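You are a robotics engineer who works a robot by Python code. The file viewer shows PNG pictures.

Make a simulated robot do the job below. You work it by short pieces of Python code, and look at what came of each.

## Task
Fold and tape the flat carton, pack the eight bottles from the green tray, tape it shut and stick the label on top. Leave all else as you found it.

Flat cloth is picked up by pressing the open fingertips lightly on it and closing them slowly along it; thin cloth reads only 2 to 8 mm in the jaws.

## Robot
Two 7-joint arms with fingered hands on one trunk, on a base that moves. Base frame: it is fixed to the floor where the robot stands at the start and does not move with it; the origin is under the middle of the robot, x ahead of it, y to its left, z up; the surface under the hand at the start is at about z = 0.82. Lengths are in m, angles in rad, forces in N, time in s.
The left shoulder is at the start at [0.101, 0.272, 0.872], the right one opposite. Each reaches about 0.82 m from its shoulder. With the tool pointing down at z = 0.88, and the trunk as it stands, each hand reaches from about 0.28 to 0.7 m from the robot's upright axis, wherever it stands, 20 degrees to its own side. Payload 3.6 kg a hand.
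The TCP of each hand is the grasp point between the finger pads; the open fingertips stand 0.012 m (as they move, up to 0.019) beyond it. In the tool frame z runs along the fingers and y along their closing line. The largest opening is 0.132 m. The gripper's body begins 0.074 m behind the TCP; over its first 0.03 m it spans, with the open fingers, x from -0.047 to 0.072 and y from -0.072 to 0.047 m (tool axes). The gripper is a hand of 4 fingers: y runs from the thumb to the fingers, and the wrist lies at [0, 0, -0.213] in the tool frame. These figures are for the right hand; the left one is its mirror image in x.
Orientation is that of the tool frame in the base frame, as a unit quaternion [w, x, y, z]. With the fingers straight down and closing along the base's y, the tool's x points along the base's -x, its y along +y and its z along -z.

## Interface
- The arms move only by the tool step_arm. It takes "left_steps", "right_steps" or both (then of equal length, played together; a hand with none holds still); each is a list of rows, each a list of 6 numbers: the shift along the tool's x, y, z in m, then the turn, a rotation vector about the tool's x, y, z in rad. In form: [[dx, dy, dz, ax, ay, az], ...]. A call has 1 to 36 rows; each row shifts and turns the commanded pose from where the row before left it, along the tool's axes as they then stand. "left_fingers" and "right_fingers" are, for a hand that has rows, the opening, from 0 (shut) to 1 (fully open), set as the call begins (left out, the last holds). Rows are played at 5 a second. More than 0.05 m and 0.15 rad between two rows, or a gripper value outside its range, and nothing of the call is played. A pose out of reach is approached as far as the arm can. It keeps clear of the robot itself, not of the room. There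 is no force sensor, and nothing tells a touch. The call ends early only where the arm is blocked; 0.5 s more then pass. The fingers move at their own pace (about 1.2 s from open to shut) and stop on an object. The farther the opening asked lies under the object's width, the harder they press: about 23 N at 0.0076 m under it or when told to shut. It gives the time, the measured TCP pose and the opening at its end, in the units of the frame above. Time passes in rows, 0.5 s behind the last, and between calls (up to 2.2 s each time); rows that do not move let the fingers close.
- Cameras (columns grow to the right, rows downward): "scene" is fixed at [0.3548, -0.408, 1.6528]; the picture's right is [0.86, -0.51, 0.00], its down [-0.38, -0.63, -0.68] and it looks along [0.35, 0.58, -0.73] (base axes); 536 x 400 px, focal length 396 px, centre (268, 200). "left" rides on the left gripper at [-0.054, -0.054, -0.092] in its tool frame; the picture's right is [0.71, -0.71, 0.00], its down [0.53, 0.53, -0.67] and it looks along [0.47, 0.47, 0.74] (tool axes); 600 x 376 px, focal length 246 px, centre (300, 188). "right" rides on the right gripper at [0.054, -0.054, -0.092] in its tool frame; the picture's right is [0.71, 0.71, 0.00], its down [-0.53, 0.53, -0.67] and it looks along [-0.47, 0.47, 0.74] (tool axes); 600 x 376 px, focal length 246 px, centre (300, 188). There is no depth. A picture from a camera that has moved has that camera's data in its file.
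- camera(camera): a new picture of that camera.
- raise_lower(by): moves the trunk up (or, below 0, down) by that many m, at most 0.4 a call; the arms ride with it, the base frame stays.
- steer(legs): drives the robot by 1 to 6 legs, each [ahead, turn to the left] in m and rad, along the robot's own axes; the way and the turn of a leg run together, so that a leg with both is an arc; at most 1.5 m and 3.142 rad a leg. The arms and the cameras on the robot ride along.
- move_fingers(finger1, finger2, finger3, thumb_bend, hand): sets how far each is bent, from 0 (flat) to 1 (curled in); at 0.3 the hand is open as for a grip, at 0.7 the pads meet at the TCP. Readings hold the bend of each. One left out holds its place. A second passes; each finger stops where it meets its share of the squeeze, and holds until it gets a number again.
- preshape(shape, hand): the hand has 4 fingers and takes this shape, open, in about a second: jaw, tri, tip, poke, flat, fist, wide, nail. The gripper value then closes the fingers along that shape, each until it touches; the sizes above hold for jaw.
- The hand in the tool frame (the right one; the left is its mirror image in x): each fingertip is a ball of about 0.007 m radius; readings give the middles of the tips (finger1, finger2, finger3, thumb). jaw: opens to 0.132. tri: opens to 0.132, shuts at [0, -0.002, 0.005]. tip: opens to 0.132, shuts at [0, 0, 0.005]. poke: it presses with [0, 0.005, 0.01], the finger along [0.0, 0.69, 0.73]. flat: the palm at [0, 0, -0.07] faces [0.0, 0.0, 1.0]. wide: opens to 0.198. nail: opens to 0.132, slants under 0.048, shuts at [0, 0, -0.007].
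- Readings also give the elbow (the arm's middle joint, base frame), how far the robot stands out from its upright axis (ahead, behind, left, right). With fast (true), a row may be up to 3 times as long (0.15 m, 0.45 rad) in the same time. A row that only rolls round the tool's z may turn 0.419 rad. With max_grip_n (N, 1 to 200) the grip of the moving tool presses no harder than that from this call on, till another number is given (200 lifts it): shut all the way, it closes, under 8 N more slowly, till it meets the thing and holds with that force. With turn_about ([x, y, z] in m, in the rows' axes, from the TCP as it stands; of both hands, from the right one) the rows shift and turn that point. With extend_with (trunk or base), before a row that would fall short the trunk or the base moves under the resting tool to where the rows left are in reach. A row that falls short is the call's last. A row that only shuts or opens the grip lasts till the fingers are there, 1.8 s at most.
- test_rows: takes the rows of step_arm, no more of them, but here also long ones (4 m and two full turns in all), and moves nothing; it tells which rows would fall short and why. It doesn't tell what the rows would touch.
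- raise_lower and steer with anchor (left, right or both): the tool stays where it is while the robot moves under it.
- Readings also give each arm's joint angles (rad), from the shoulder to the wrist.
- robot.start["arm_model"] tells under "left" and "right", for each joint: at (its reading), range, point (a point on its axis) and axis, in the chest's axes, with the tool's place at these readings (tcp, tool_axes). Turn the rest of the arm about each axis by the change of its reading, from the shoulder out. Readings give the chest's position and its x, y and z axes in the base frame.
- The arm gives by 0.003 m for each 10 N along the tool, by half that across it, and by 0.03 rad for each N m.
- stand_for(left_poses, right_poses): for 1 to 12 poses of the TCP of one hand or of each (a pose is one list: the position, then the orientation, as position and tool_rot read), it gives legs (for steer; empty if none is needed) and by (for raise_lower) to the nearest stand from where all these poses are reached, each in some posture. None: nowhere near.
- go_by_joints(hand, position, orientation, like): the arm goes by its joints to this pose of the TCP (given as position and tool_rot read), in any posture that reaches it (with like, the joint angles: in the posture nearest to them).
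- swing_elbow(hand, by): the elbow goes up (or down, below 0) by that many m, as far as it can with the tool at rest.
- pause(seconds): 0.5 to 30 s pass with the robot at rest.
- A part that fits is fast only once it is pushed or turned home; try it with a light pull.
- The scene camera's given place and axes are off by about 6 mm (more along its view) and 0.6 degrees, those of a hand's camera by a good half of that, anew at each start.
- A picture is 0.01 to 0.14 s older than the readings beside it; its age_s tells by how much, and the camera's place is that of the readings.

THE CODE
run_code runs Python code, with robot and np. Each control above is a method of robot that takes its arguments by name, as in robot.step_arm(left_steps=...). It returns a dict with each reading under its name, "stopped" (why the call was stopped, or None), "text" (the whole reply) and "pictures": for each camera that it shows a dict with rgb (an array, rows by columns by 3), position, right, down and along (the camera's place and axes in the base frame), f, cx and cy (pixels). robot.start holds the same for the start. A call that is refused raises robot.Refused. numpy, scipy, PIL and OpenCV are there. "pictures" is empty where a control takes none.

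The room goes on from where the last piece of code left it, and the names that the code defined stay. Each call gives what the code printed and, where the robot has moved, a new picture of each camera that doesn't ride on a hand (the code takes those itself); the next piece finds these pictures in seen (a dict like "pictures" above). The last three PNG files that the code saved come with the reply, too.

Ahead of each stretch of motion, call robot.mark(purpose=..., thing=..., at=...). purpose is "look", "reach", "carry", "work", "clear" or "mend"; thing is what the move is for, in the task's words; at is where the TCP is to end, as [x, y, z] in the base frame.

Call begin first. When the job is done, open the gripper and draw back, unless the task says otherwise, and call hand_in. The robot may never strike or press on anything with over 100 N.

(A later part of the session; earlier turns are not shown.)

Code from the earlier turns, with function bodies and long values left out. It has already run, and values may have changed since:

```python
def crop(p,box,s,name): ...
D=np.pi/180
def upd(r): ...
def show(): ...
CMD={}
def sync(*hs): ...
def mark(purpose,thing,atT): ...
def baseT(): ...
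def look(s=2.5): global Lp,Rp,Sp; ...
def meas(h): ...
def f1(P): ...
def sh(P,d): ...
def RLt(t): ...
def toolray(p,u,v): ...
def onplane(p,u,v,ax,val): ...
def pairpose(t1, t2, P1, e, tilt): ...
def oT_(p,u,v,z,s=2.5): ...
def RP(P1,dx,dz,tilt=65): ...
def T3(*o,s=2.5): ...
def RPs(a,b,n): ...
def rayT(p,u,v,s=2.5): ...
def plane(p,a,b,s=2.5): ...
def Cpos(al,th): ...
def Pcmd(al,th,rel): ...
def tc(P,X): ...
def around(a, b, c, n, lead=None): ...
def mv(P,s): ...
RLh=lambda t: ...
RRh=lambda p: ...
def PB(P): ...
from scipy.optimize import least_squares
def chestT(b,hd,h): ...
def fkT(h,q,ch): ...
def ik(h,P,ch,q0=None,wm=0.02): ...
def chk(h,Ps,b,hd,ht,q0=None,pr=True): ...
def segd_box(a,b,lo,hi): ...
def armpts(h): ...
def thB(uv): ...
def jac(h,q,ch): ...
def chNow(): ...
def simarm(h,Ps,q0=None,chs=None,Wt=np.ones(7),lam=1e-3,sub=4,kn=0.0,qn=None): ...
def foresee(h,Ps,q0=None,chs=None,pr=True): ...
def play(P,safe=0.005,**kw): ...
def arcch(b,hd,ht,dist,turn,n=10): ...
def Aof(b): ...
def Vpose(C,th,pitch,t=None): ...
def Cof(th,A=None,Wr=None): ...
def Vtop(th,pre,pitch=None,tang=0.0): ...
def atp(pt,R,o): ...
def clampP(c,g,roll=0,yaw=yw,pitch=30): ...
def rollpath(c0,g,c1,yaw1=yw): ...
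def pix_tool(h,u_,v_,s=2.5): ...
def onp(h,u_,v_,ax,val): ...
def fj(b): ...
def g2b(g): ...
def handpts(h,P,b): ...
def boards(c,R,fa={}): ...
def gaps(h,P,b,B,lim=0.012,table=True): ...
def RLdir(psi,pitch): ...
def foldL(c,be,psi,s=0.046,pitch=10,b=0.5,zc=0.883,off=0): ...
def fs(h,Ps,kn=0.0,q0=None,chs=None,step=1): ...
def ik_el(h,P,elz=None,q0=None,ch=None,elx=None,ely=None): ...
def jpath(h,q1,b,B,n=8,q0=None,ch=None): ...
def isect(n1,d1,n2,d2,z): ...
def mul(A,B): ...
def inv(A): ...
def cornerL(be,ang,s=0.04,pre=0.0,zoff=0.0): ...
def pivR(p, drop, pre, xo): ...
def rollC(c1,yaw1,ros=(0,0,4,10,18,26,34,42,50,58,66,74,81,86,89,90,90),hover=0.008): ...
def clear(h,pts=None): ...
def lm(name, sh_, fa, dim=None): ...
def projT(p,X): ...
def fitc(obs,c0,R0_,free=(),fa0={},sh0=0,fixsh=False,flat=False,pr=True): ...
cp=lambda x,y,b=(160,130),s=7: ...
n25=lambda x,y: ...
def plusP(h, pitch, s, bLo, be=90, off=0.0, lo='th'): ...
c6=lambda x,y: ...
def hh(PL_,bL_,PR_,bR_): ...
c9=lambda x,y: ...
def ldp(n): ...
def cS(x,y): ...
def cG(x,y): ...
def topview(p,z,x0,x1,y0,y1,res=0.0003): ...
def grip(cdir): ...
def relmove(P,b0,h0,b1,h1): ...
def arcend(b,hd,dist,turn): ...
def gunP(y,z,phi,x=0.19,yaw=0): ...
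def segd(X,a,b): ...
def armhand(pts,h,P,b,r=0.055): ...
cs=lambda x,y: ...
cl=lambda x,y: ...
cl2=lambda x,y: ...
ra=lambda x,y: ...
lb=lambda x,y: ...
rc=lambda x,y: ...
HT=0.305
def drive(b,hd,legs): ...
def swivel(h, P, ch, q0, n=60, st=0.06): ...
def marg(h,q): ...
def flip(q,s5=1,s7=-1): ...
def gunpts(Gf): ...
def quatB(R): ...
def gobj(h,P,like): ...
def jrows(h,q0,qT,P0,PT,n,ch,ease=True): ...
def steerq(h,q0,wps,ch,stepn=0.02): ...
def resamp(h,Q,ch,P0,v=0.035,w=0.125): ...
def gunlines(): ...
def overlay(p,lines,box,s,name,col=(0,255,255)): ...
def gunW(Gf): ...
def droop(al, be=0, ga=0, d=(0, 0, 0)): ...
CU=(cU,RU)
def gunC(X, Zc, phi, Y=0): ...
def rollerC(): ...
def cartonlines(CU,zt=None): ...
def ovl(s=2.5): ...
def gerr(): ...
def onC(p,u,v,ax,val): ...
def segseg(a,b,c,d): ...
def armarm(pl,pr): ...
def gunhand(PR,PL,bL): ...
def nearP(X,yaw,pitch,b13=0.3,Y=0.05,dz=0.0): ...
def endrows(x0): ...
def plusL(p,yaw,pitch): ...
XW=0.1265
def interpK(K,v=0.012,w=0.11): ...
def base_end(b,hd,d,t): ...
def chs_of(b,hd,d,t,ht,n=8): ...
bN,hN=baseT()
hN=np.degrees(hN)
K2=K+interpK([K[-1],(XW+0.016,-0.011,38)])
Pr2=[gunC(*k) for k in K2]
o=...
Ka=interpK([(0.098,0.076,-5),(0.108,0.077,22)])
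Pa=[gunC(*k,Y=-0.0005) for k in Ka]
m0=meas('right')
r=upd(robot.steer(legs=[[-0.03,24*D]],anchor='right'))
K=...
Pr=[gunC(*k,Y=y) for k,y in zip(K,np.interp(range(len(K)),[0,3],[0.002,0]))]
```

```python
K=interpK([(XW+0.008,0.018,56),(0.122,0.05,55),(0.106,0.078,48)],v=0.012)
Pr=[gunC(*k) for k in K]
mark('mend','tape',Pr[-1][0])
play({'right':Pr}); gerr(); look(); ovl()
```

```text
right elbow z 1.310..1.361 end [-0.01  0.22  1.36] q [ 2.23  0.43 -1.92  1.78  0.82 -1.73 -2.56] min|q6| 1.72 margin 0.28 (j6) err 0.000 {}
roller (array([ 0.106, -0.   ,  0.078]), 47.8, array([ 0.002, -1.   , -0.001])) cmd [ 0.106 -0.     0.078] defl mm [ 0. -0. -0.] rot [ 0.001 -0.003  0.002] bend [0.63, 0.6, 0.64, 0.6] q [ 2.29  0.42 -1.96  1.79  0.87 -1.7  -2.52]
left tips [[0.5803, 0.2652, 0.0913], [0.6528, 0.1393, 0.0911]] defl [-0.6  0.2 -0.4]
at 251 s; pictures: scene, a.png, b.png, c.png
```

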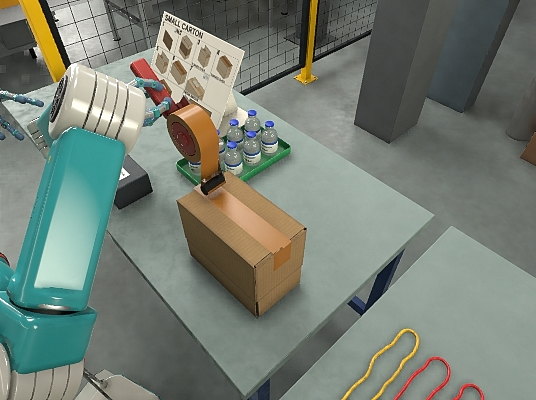

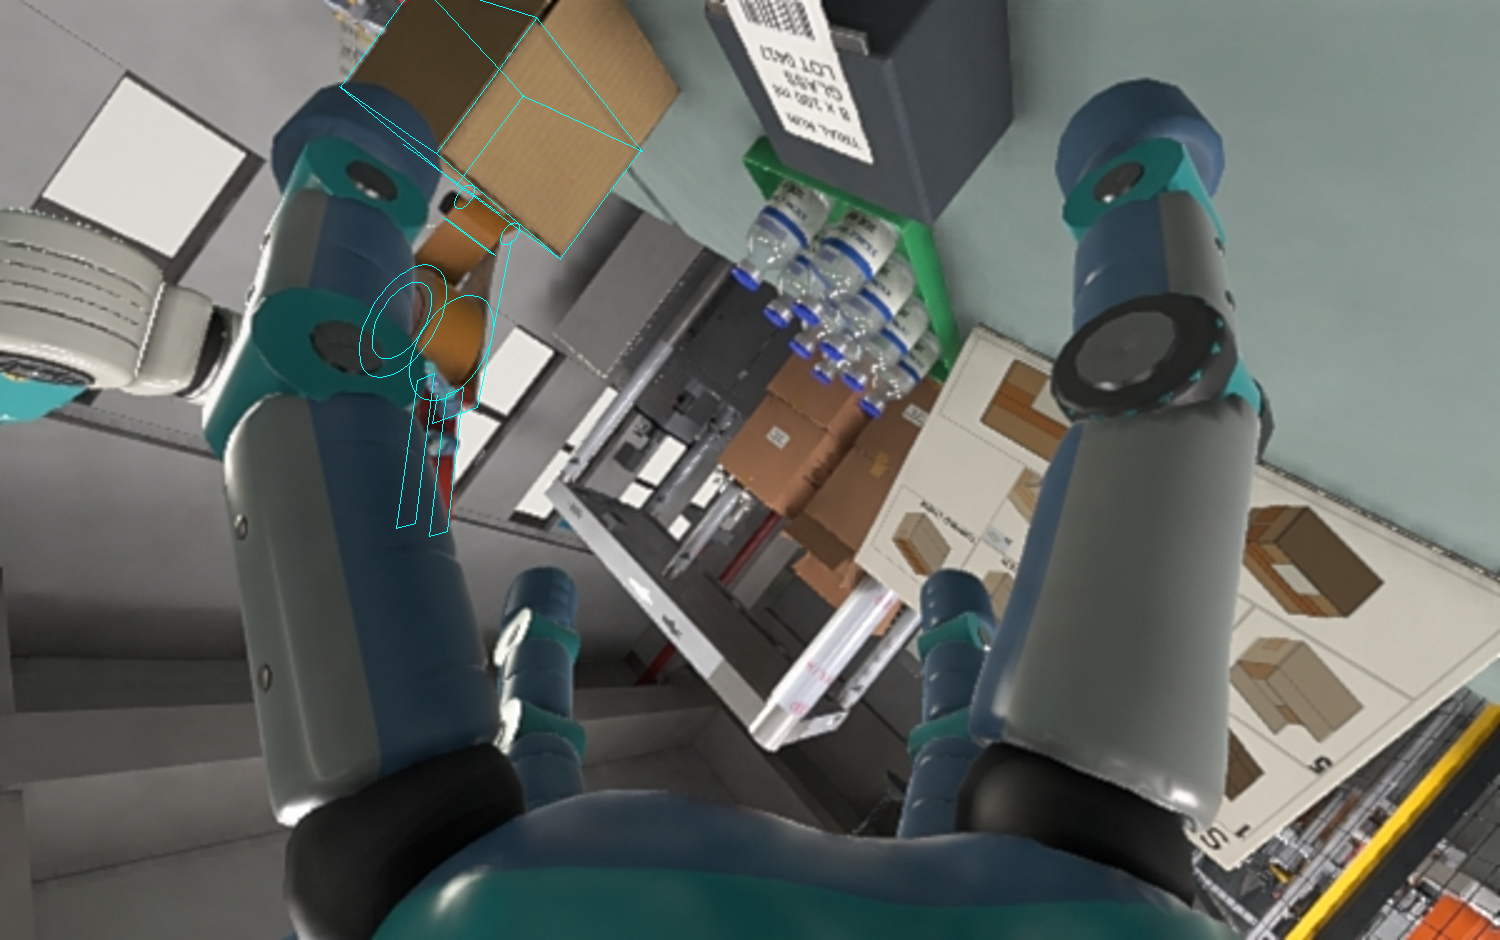

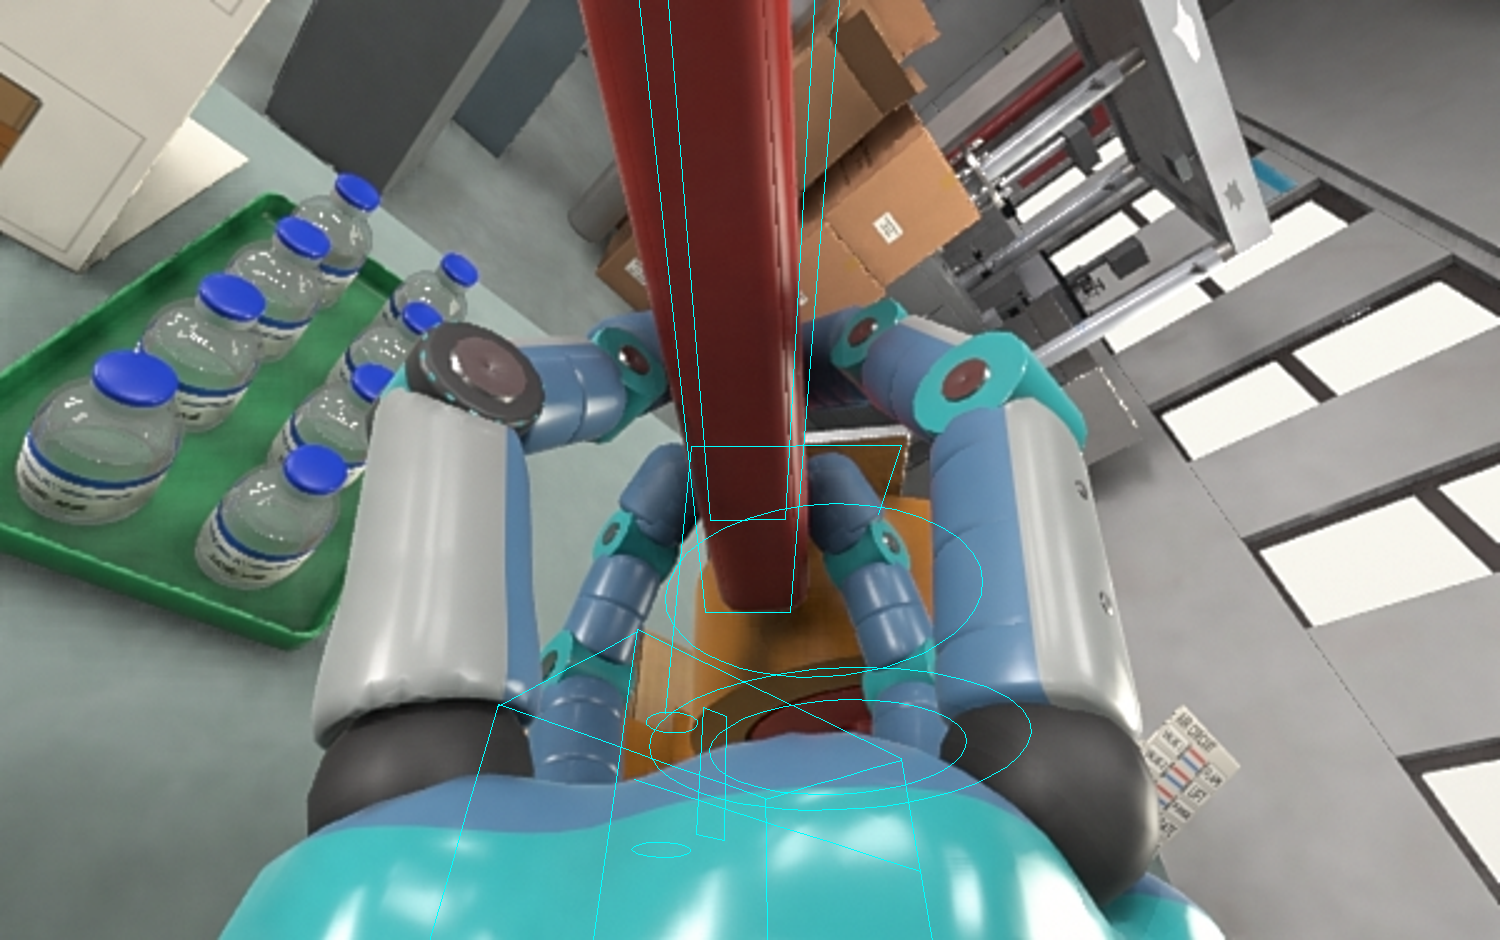

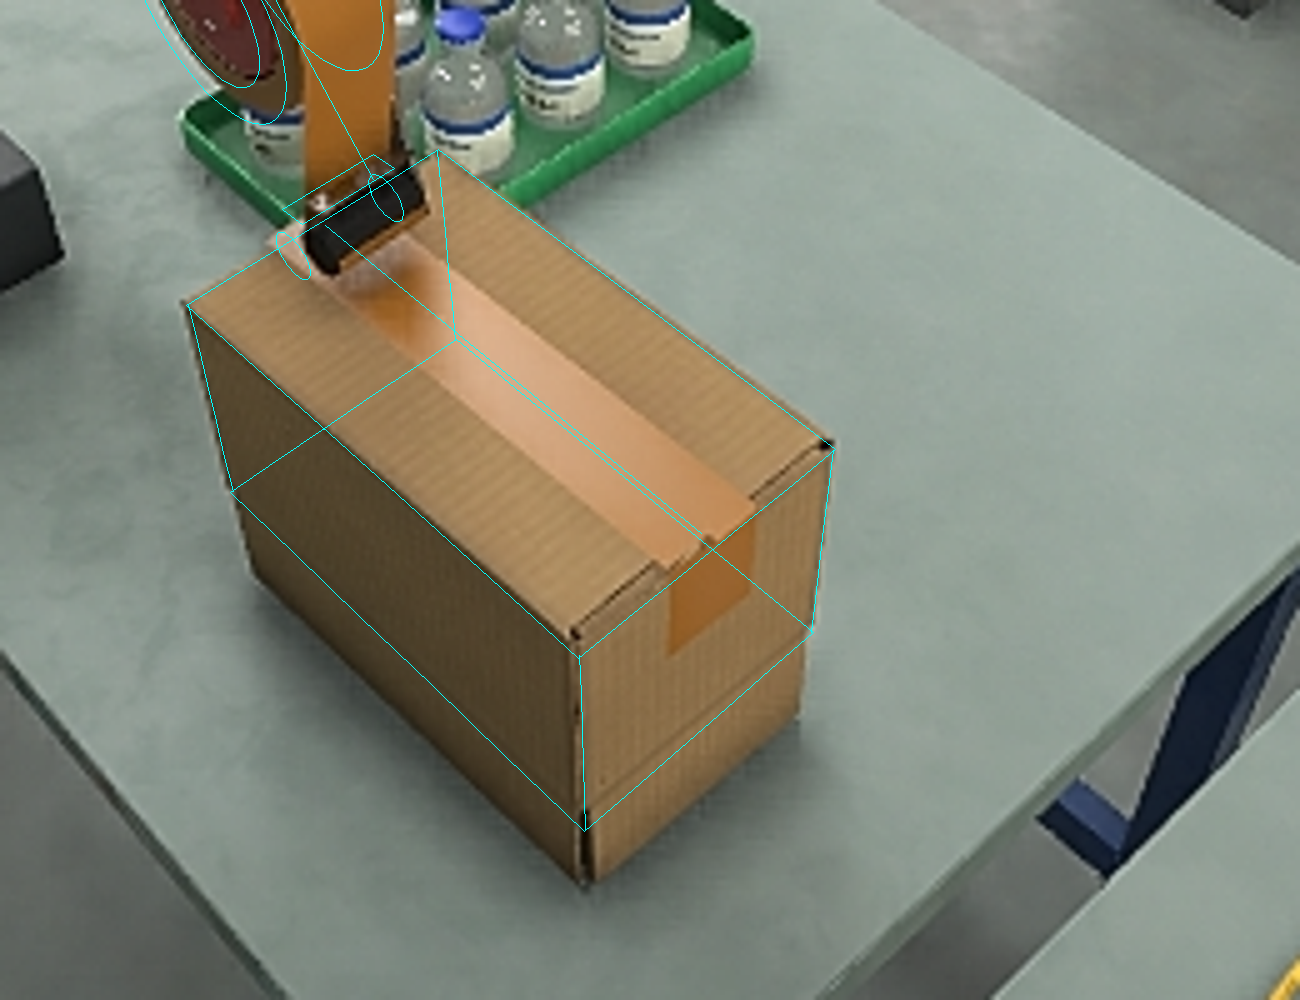

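```python
def hcent(p,v):
    row=p['rgb'][v-1:v+2].astype(float).mean(0); m=(row[:,0]>1.9*row[:,1])&(row[:,0]>1.7*row[:,2])&(row[:,2]>0.55*row[:,1])&(row[:,0]>35); m[:190]=False; m[380:]=False
    idx=np.where(m)[0]; segs=np.split(idx,np.where(np.diff(idx)>4)[0]+1); s=max(segs,key=len); return (s[0]+s[-1]+1)/2,len(s)
def twist(p=None,al=4.0):
    p=p or Rp; obs=[(v,*hcent(p,v)) for v in (6,25,50,75,100,215,228)]
    M=meas('right')
    def f(x):
        Gf=mul(M,droop(al,0,x[0],(0,x[1],0))); L=np.array([projT(p,Gf[0]+Gf[1]@np.array([a,0.0367,-0.008])) for a in np.linspace(0.29,0.16,20)])
        return [np.interp(v+0.5,L[:,1],L[:,0])-u for v,u,w in obs]
    s=least_squares(f,[0,0],x_scale=[1,0.001],loss='soft_l1'); print('twist %.2f off %.4f'%tuple(s.x),np.round(s.fun,1),[w for v,u,w in obs]); return s.x
tw=twist(); T2G=droop(4.0,0,tw[0],(0,tw[1],0)); G2T2=inv(T2G); gerr()
overlay(Sp,gunW(mul(meas('right'),T2G))+cartonlines(CU),(160,100,260,220),9,'a.png'); crop(Sp,(180,160,240,215),18,'b.png'); overlay(Lp,gunW(mul(meas('right'),T2G)),(150,50,240,170),9,'c.png')
```

```text
twist -4.86 off -0.0017 [-0.2 -0.6 -0.8  4.6  2.9 -1.1  0.2] [81, 74, 67, 56, 54, 39, 34]
roller (array([0.0926, 0.    , 0.0894]), 52.7, array([ 0.004, -1.   , -0.003])) cmd [0.0926 0.0001 0.0895] defl mm [ 0.  -0.  -0.1] rot [ 0.001 -0.003  0.002] bend [0.63, 0.6, 0.64, 0.6] q [ 2.29  0.42 -1.96  1.79  0.87 -1.7  -2.52]
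left tips [[0.5803, 0.2652, 0.0913], [0.6528, 0.1393, 0.0911]] defl [-0.6  0.2 -0.4]
at 251 s; pictures: a.png, b.png, c.png
```

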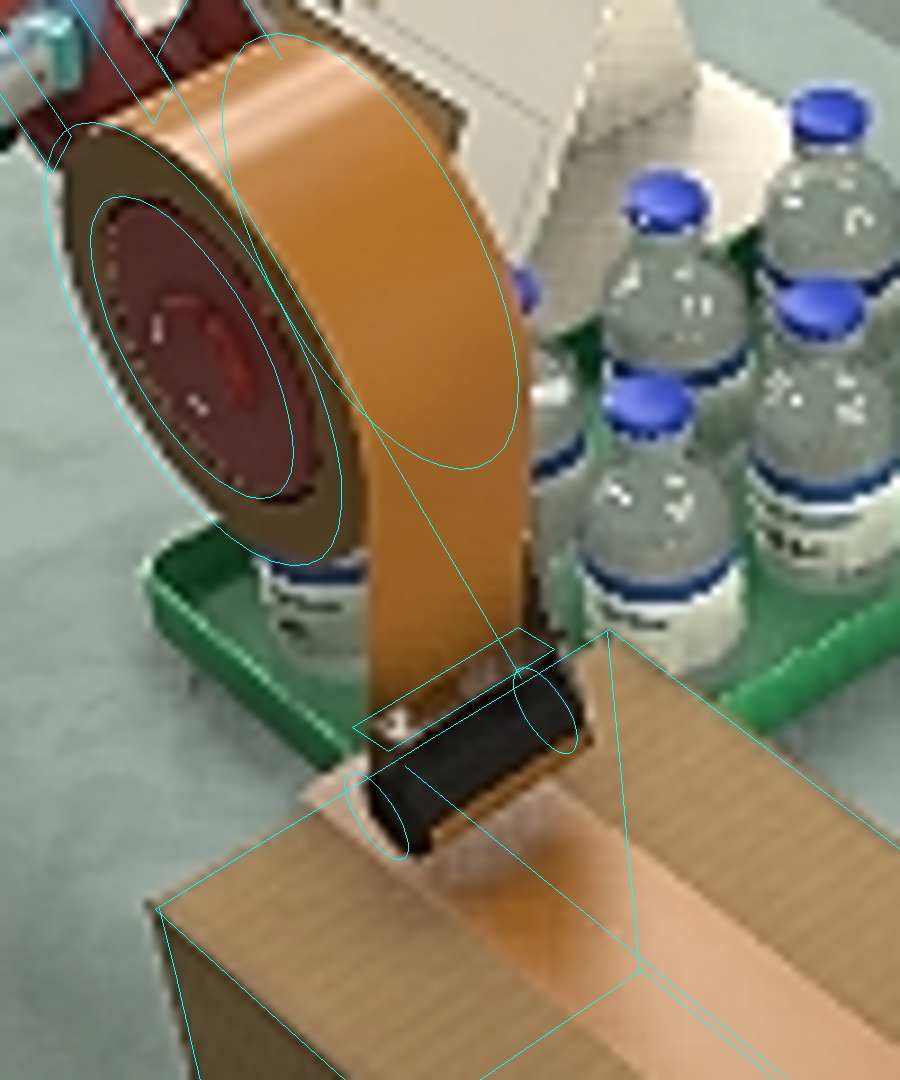

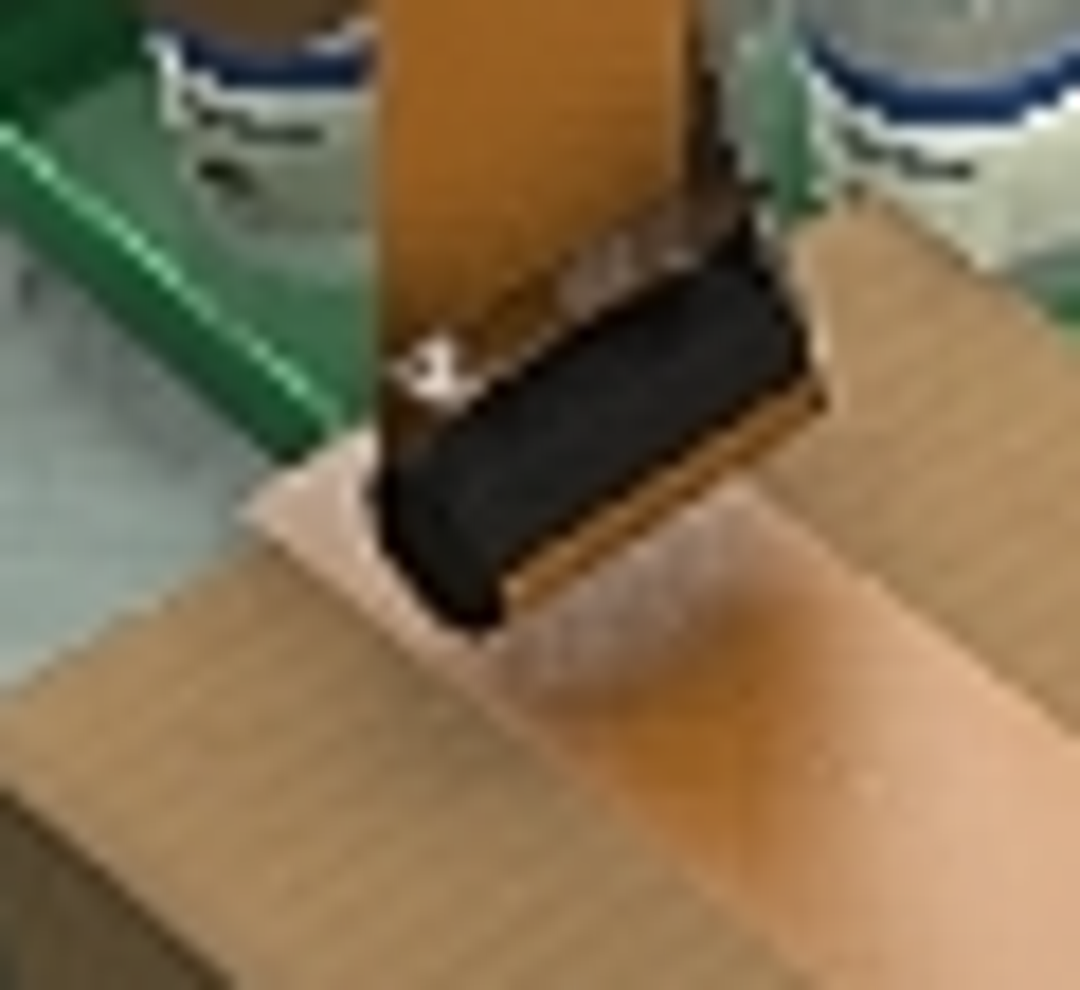

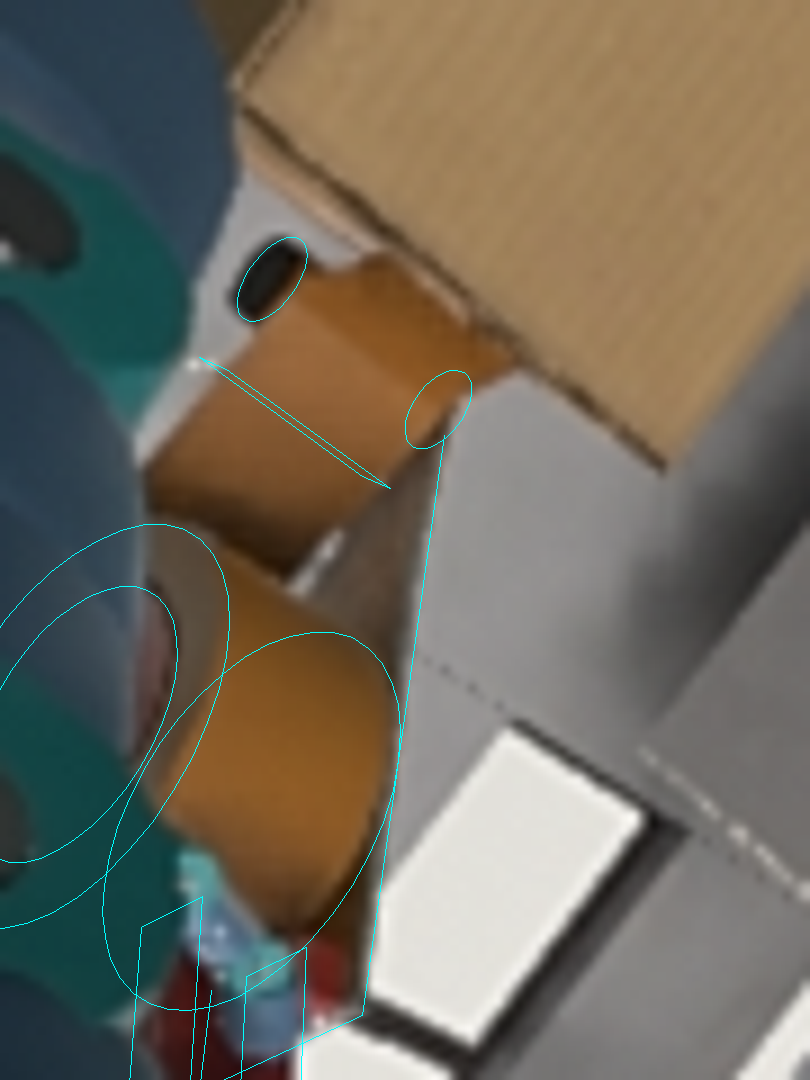

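```python
T2G=droop(4.0,0,-5.2,(0,-0.0017,0)); G2T2=inv(T2G); print(rollerC())
K=interpK([(0.092,0.090,53),(0.13,0.088,54),(0.144,0.078,55),(0.145,0.062,56),(0.139,0.054,56)],v=0.012)
Pr=[gunC(*k) for k in K]
mark('work','tape',Pr[-1][0])
play({'right':Pr}); gerr(); look(); twist(); overlay(Sp,gunW(mul(meas('right'),T2G))+cartonlines(CU),(140,100,260,220),9,'c.png'); crop(Lp,(160,20,270,140),9,'a.png')
```

```text
(array([0.0917, 0.    , 0.0902]), 53.0, array([ 0.004, -1.   , -0.003]))
  right elbow z 1.323..1.364 end [-0.02  0.28  1.32] q [ 2.18  0.21 -1.97  1.54  0.85 -1.69 -2.58] min|q6| 1.68 margin 0.31 (j6) err 0.000 {}
roller (array([ 0.1376, -0.0002,  0.0547]), 56.2, array([-0.002, -1.   ,  0.002])) cmd [0.139 0.    0.054] defl mm [-1.4 -0.2  0.7] rot [-0.002  0.004 -0.002] bend [0.63, 0.6, 0.64, 0.6] q [ 2.19  0.22 -1.96  1.55  0.85 -1.7  -2.59]
left tips [[0.5805, 0.265, 0.0909], [0.6531, 0.1392, 0.0909]] defl [-0.4  0.1 -0.7]
twist -5.00 off -0.0003 [-0.6 -0.6 -0.3  4.6  2.9 -0.8 -0. ] [81, 78, 68, 57, 53, 39, 35]
at 253 s; pictures: scene, b.png, c.png, a.png
```

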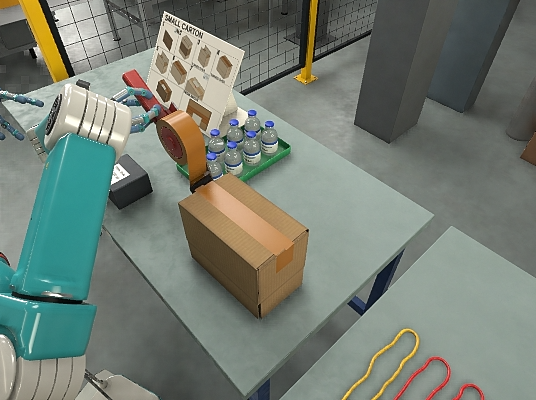

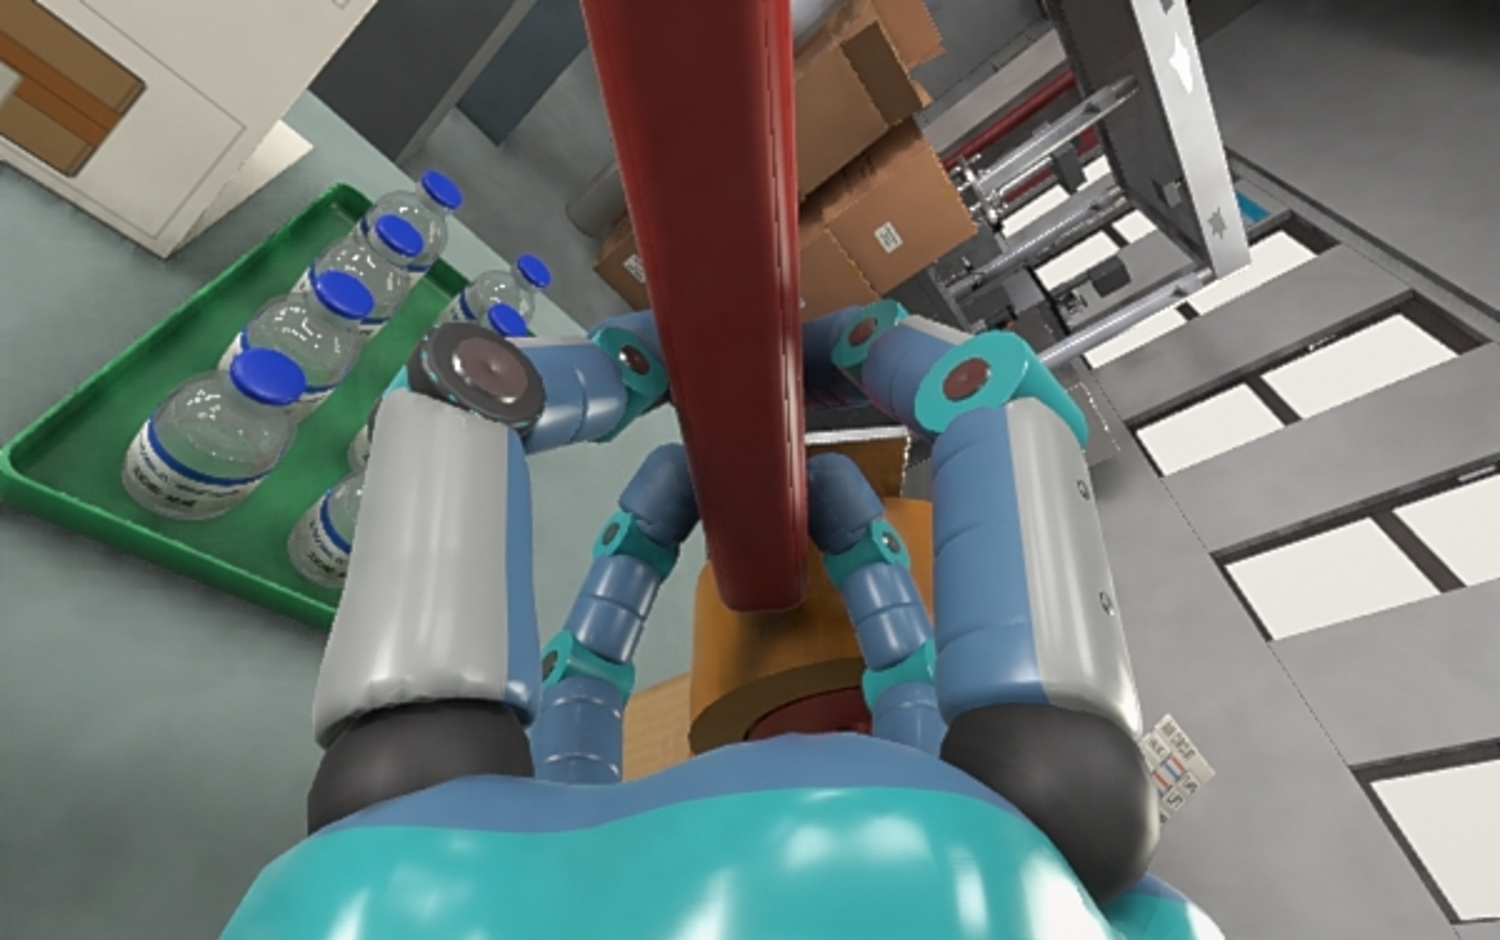

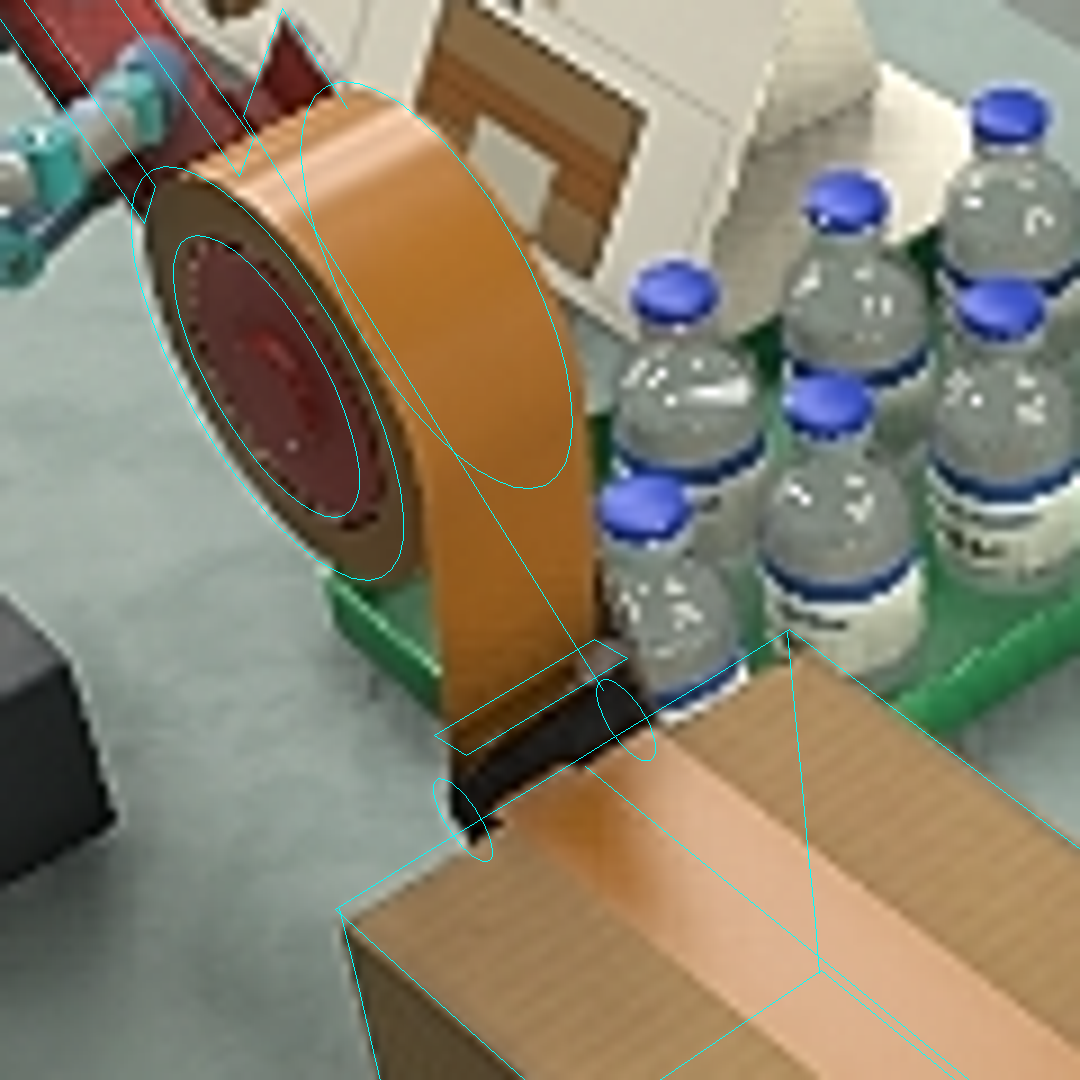

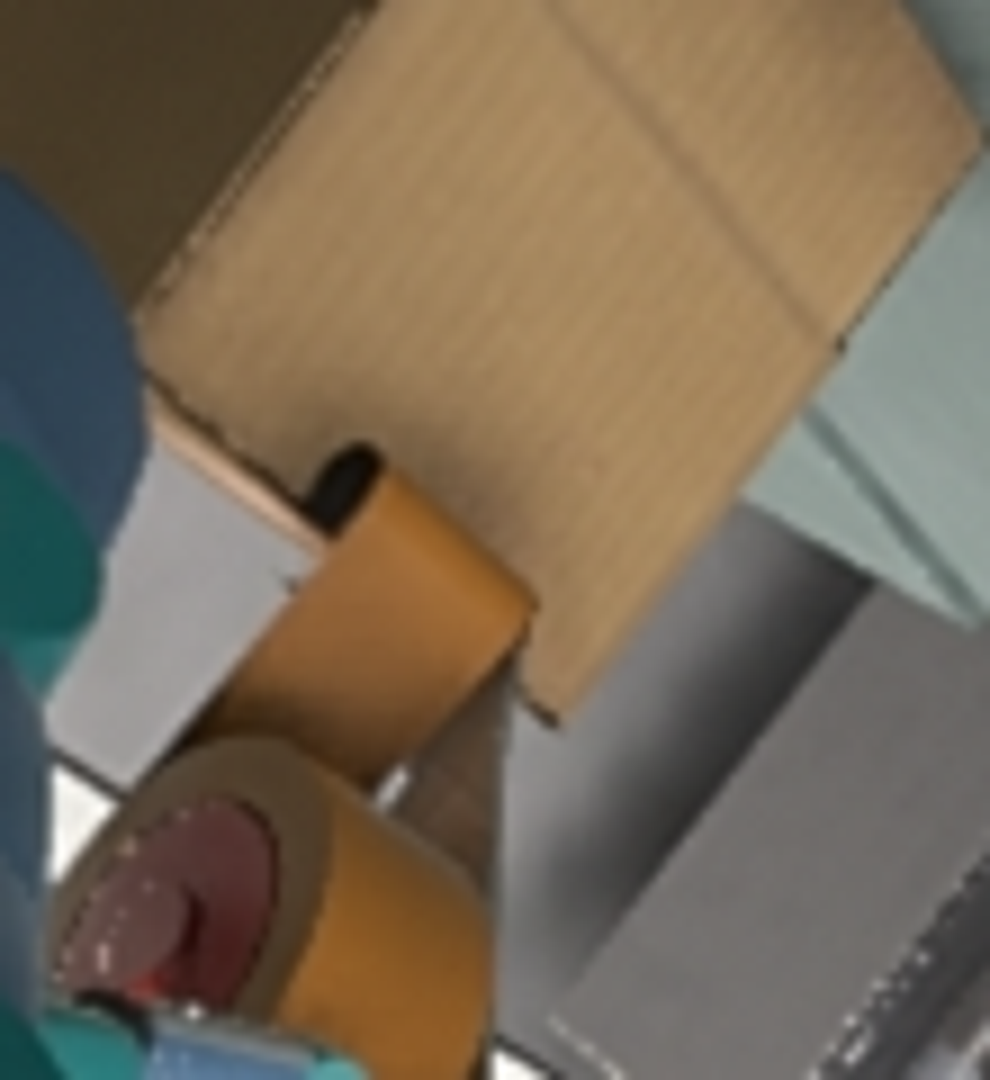

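```python
K=interpK([(0.139,0.054,56),(0.135,0.017,56)],v=0.007)
Pr=[gunC(*k) for k in K]
mark('work','tape',Pr[-1][0])
play({'right':Pr}); gerr(); look(); twist(); overlay(Sp,gunW(mul(meas('right'),T2G))+cartonlines(CU),(140,100,330,330),5,'c.png'); crop(Lp,(160,20,270,140),9,'a.png')
```

```text
right elbow z 1.298..1.317 end [-0.01  0.29  1.3 ] q [ 2.11  0.18 -1.98  1.54  0.81 -1.73 -2.53] min|q6| 1.70 margin 0.28 (j6) err 0.000 {}
roller (array([0.1347, 0.0006, 0.0184]), 56.1, array([ 0.003, -1.   , -0.001])) cmd [0.135 0.    0.017] defl mm [-0.3  0.6  1.4] rot [0.001 0.001 0.003] bend [0.63, 0.6, 0.63, 0.6] q [ 2.11  0.19 -1.97  1.56  0.8  -1.74 -2.53]
left tips [[0.5804, 0.2652, 0.0909], [0.6531, 0.1394, 0.091]] defl [-0.4  0.3 -0.6]
twist -4.75 off -0.0012 [-0.2 -0.3 -0.1  0.1  3.3 -0.9  0.2] [80, 77, 67, 62, 54, 39, 34]
at 255 s; pictures: scene, b.png, c.png, a.png
```

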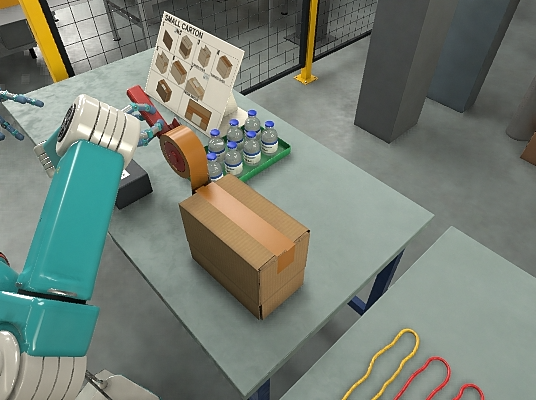

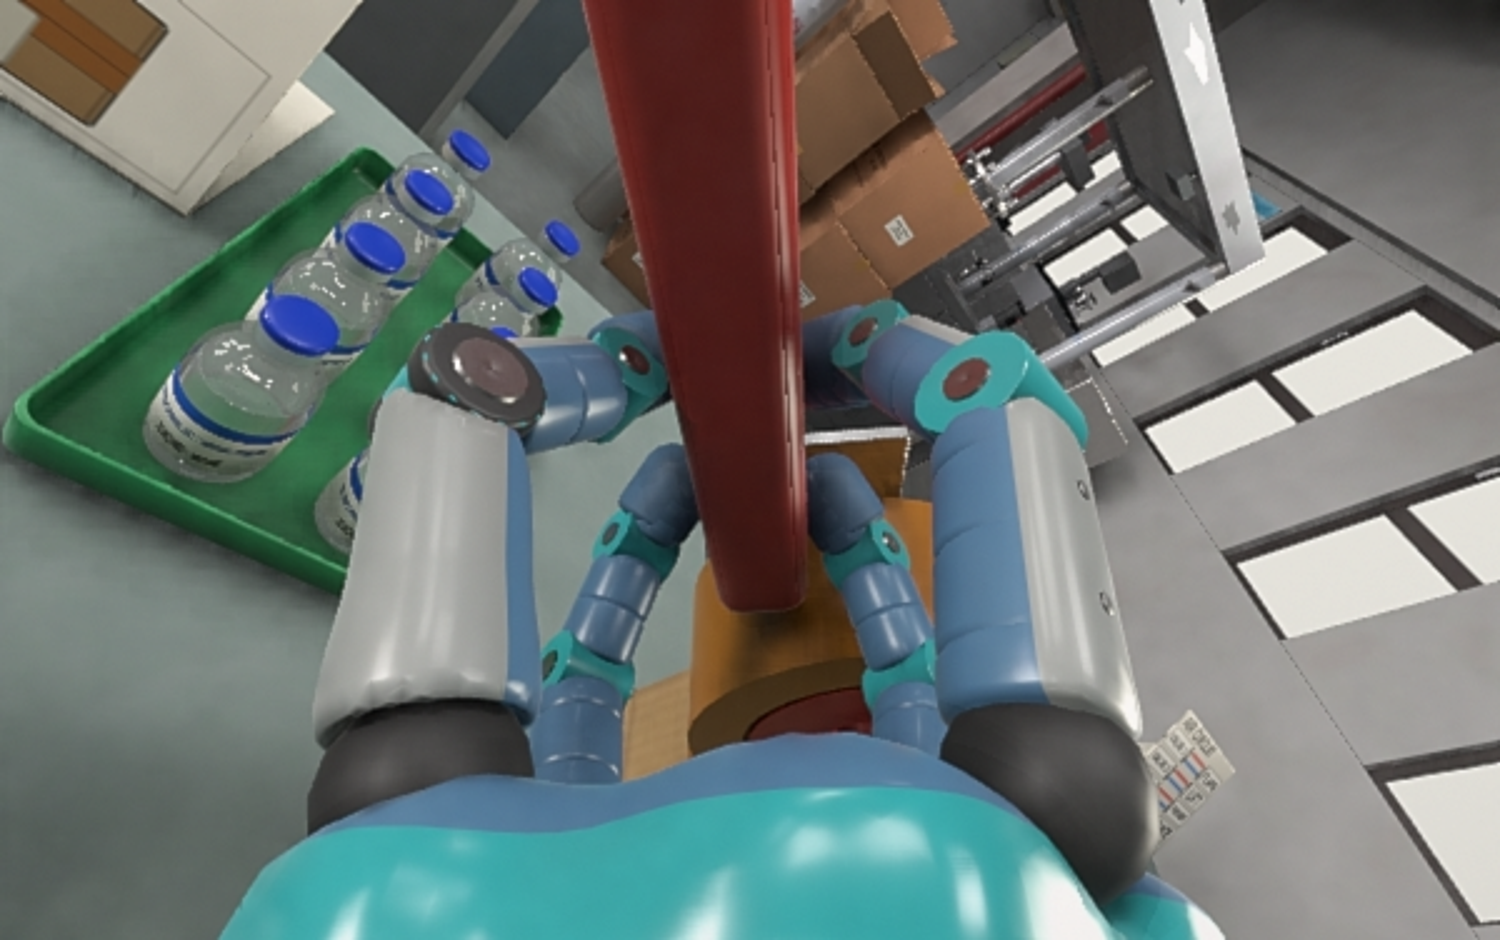

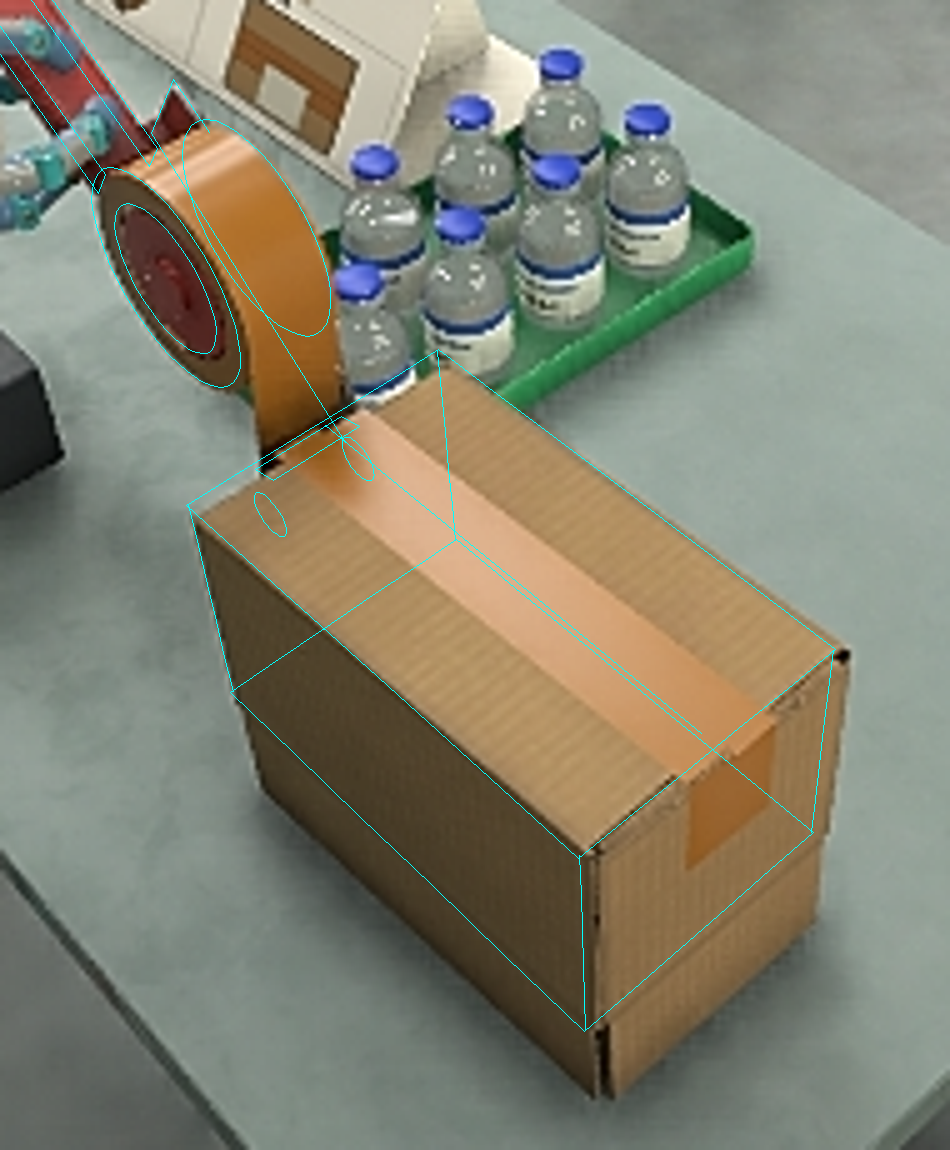

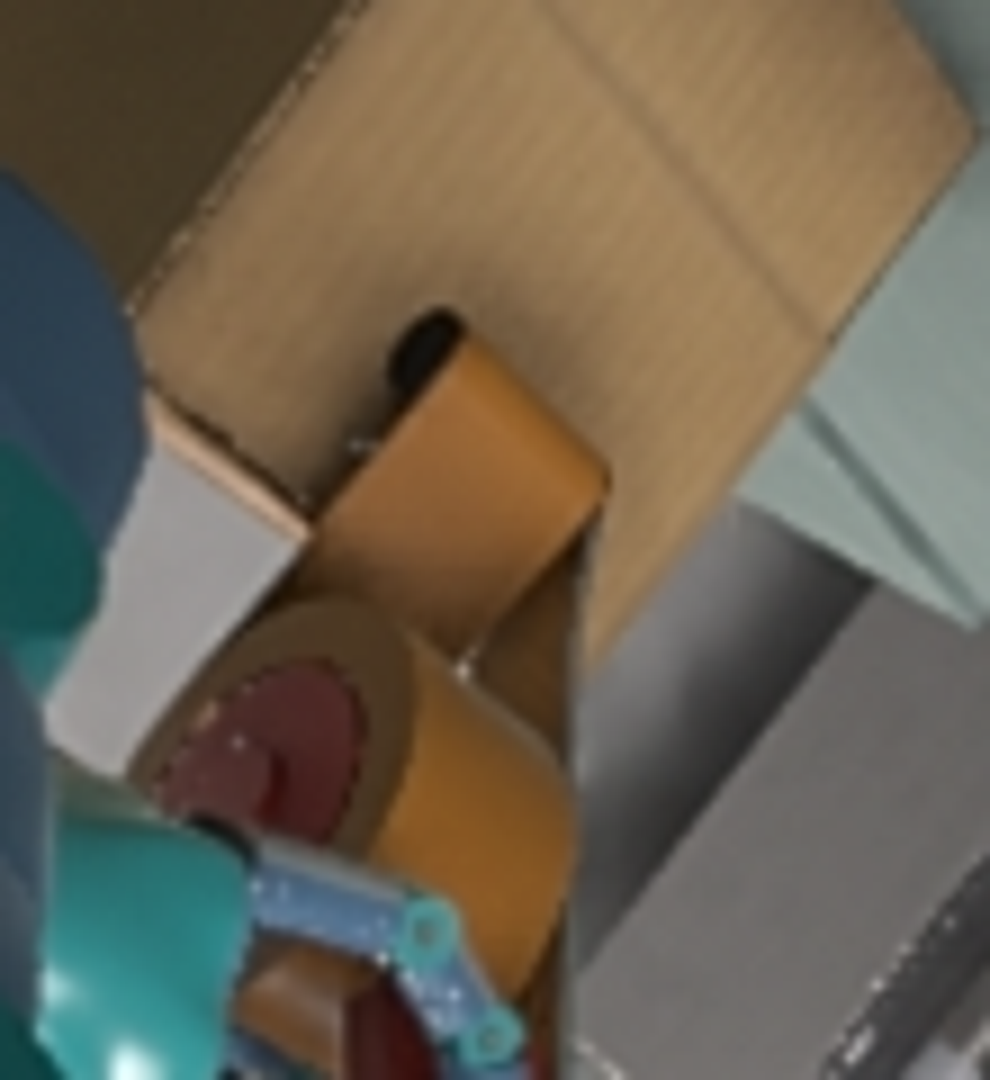

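```python
K=interpK([(0.135,0.017,56),(0.1325,-0.007,52),(0.1335,-0.008,37)],v=0.007,w=0.06)
Pr=[gunC(*k) for k in K]
mark('work','tape',Pr[-1][0])
play({'right':Pr}); gerr(); look(); twist(); crop(Sp,(140,100,330,330),5,'c.png'); crop(Lp,(160,20,270,140),9,'a.png')
```

```text
right elbow z 1.291..1.315 end [0.02 0.23 1.31] q [ 2.08  0.41 -1.91  1.82  0.7  -1.82 -2.2 ] min|q6| 1.75 margin 0.19 (j6) err 0.000 {}
roller (array([ 0.1318,  0.0011, -0.0078]), 37.2, array([ 0., -1.,  0.])) cmd [ 0.1335  0.     -0.008 ] defl mm [-1.7  1.1  0.2] rot [-0.     0.003  0.   ] bend [0.63, 0.6, 0.63, 0.6] q [ 2.09  0.41 -1.92  1.83  0.72 -1.82 -2.19]
left tips [[0.5803, 0.2653, 0.0909], [0.653, 0.1395, 0.091]] defl [-0.5  0.4 -0.6]
twist -5.89 off -0.0015 [-0.4 -0.3  0.7  0.7 -0.3 -0.4  0.2] [69, 65, 61, 57, 54, 40, 37]
at 257 s; pictures: scene, b.png, c.png, a.png
```

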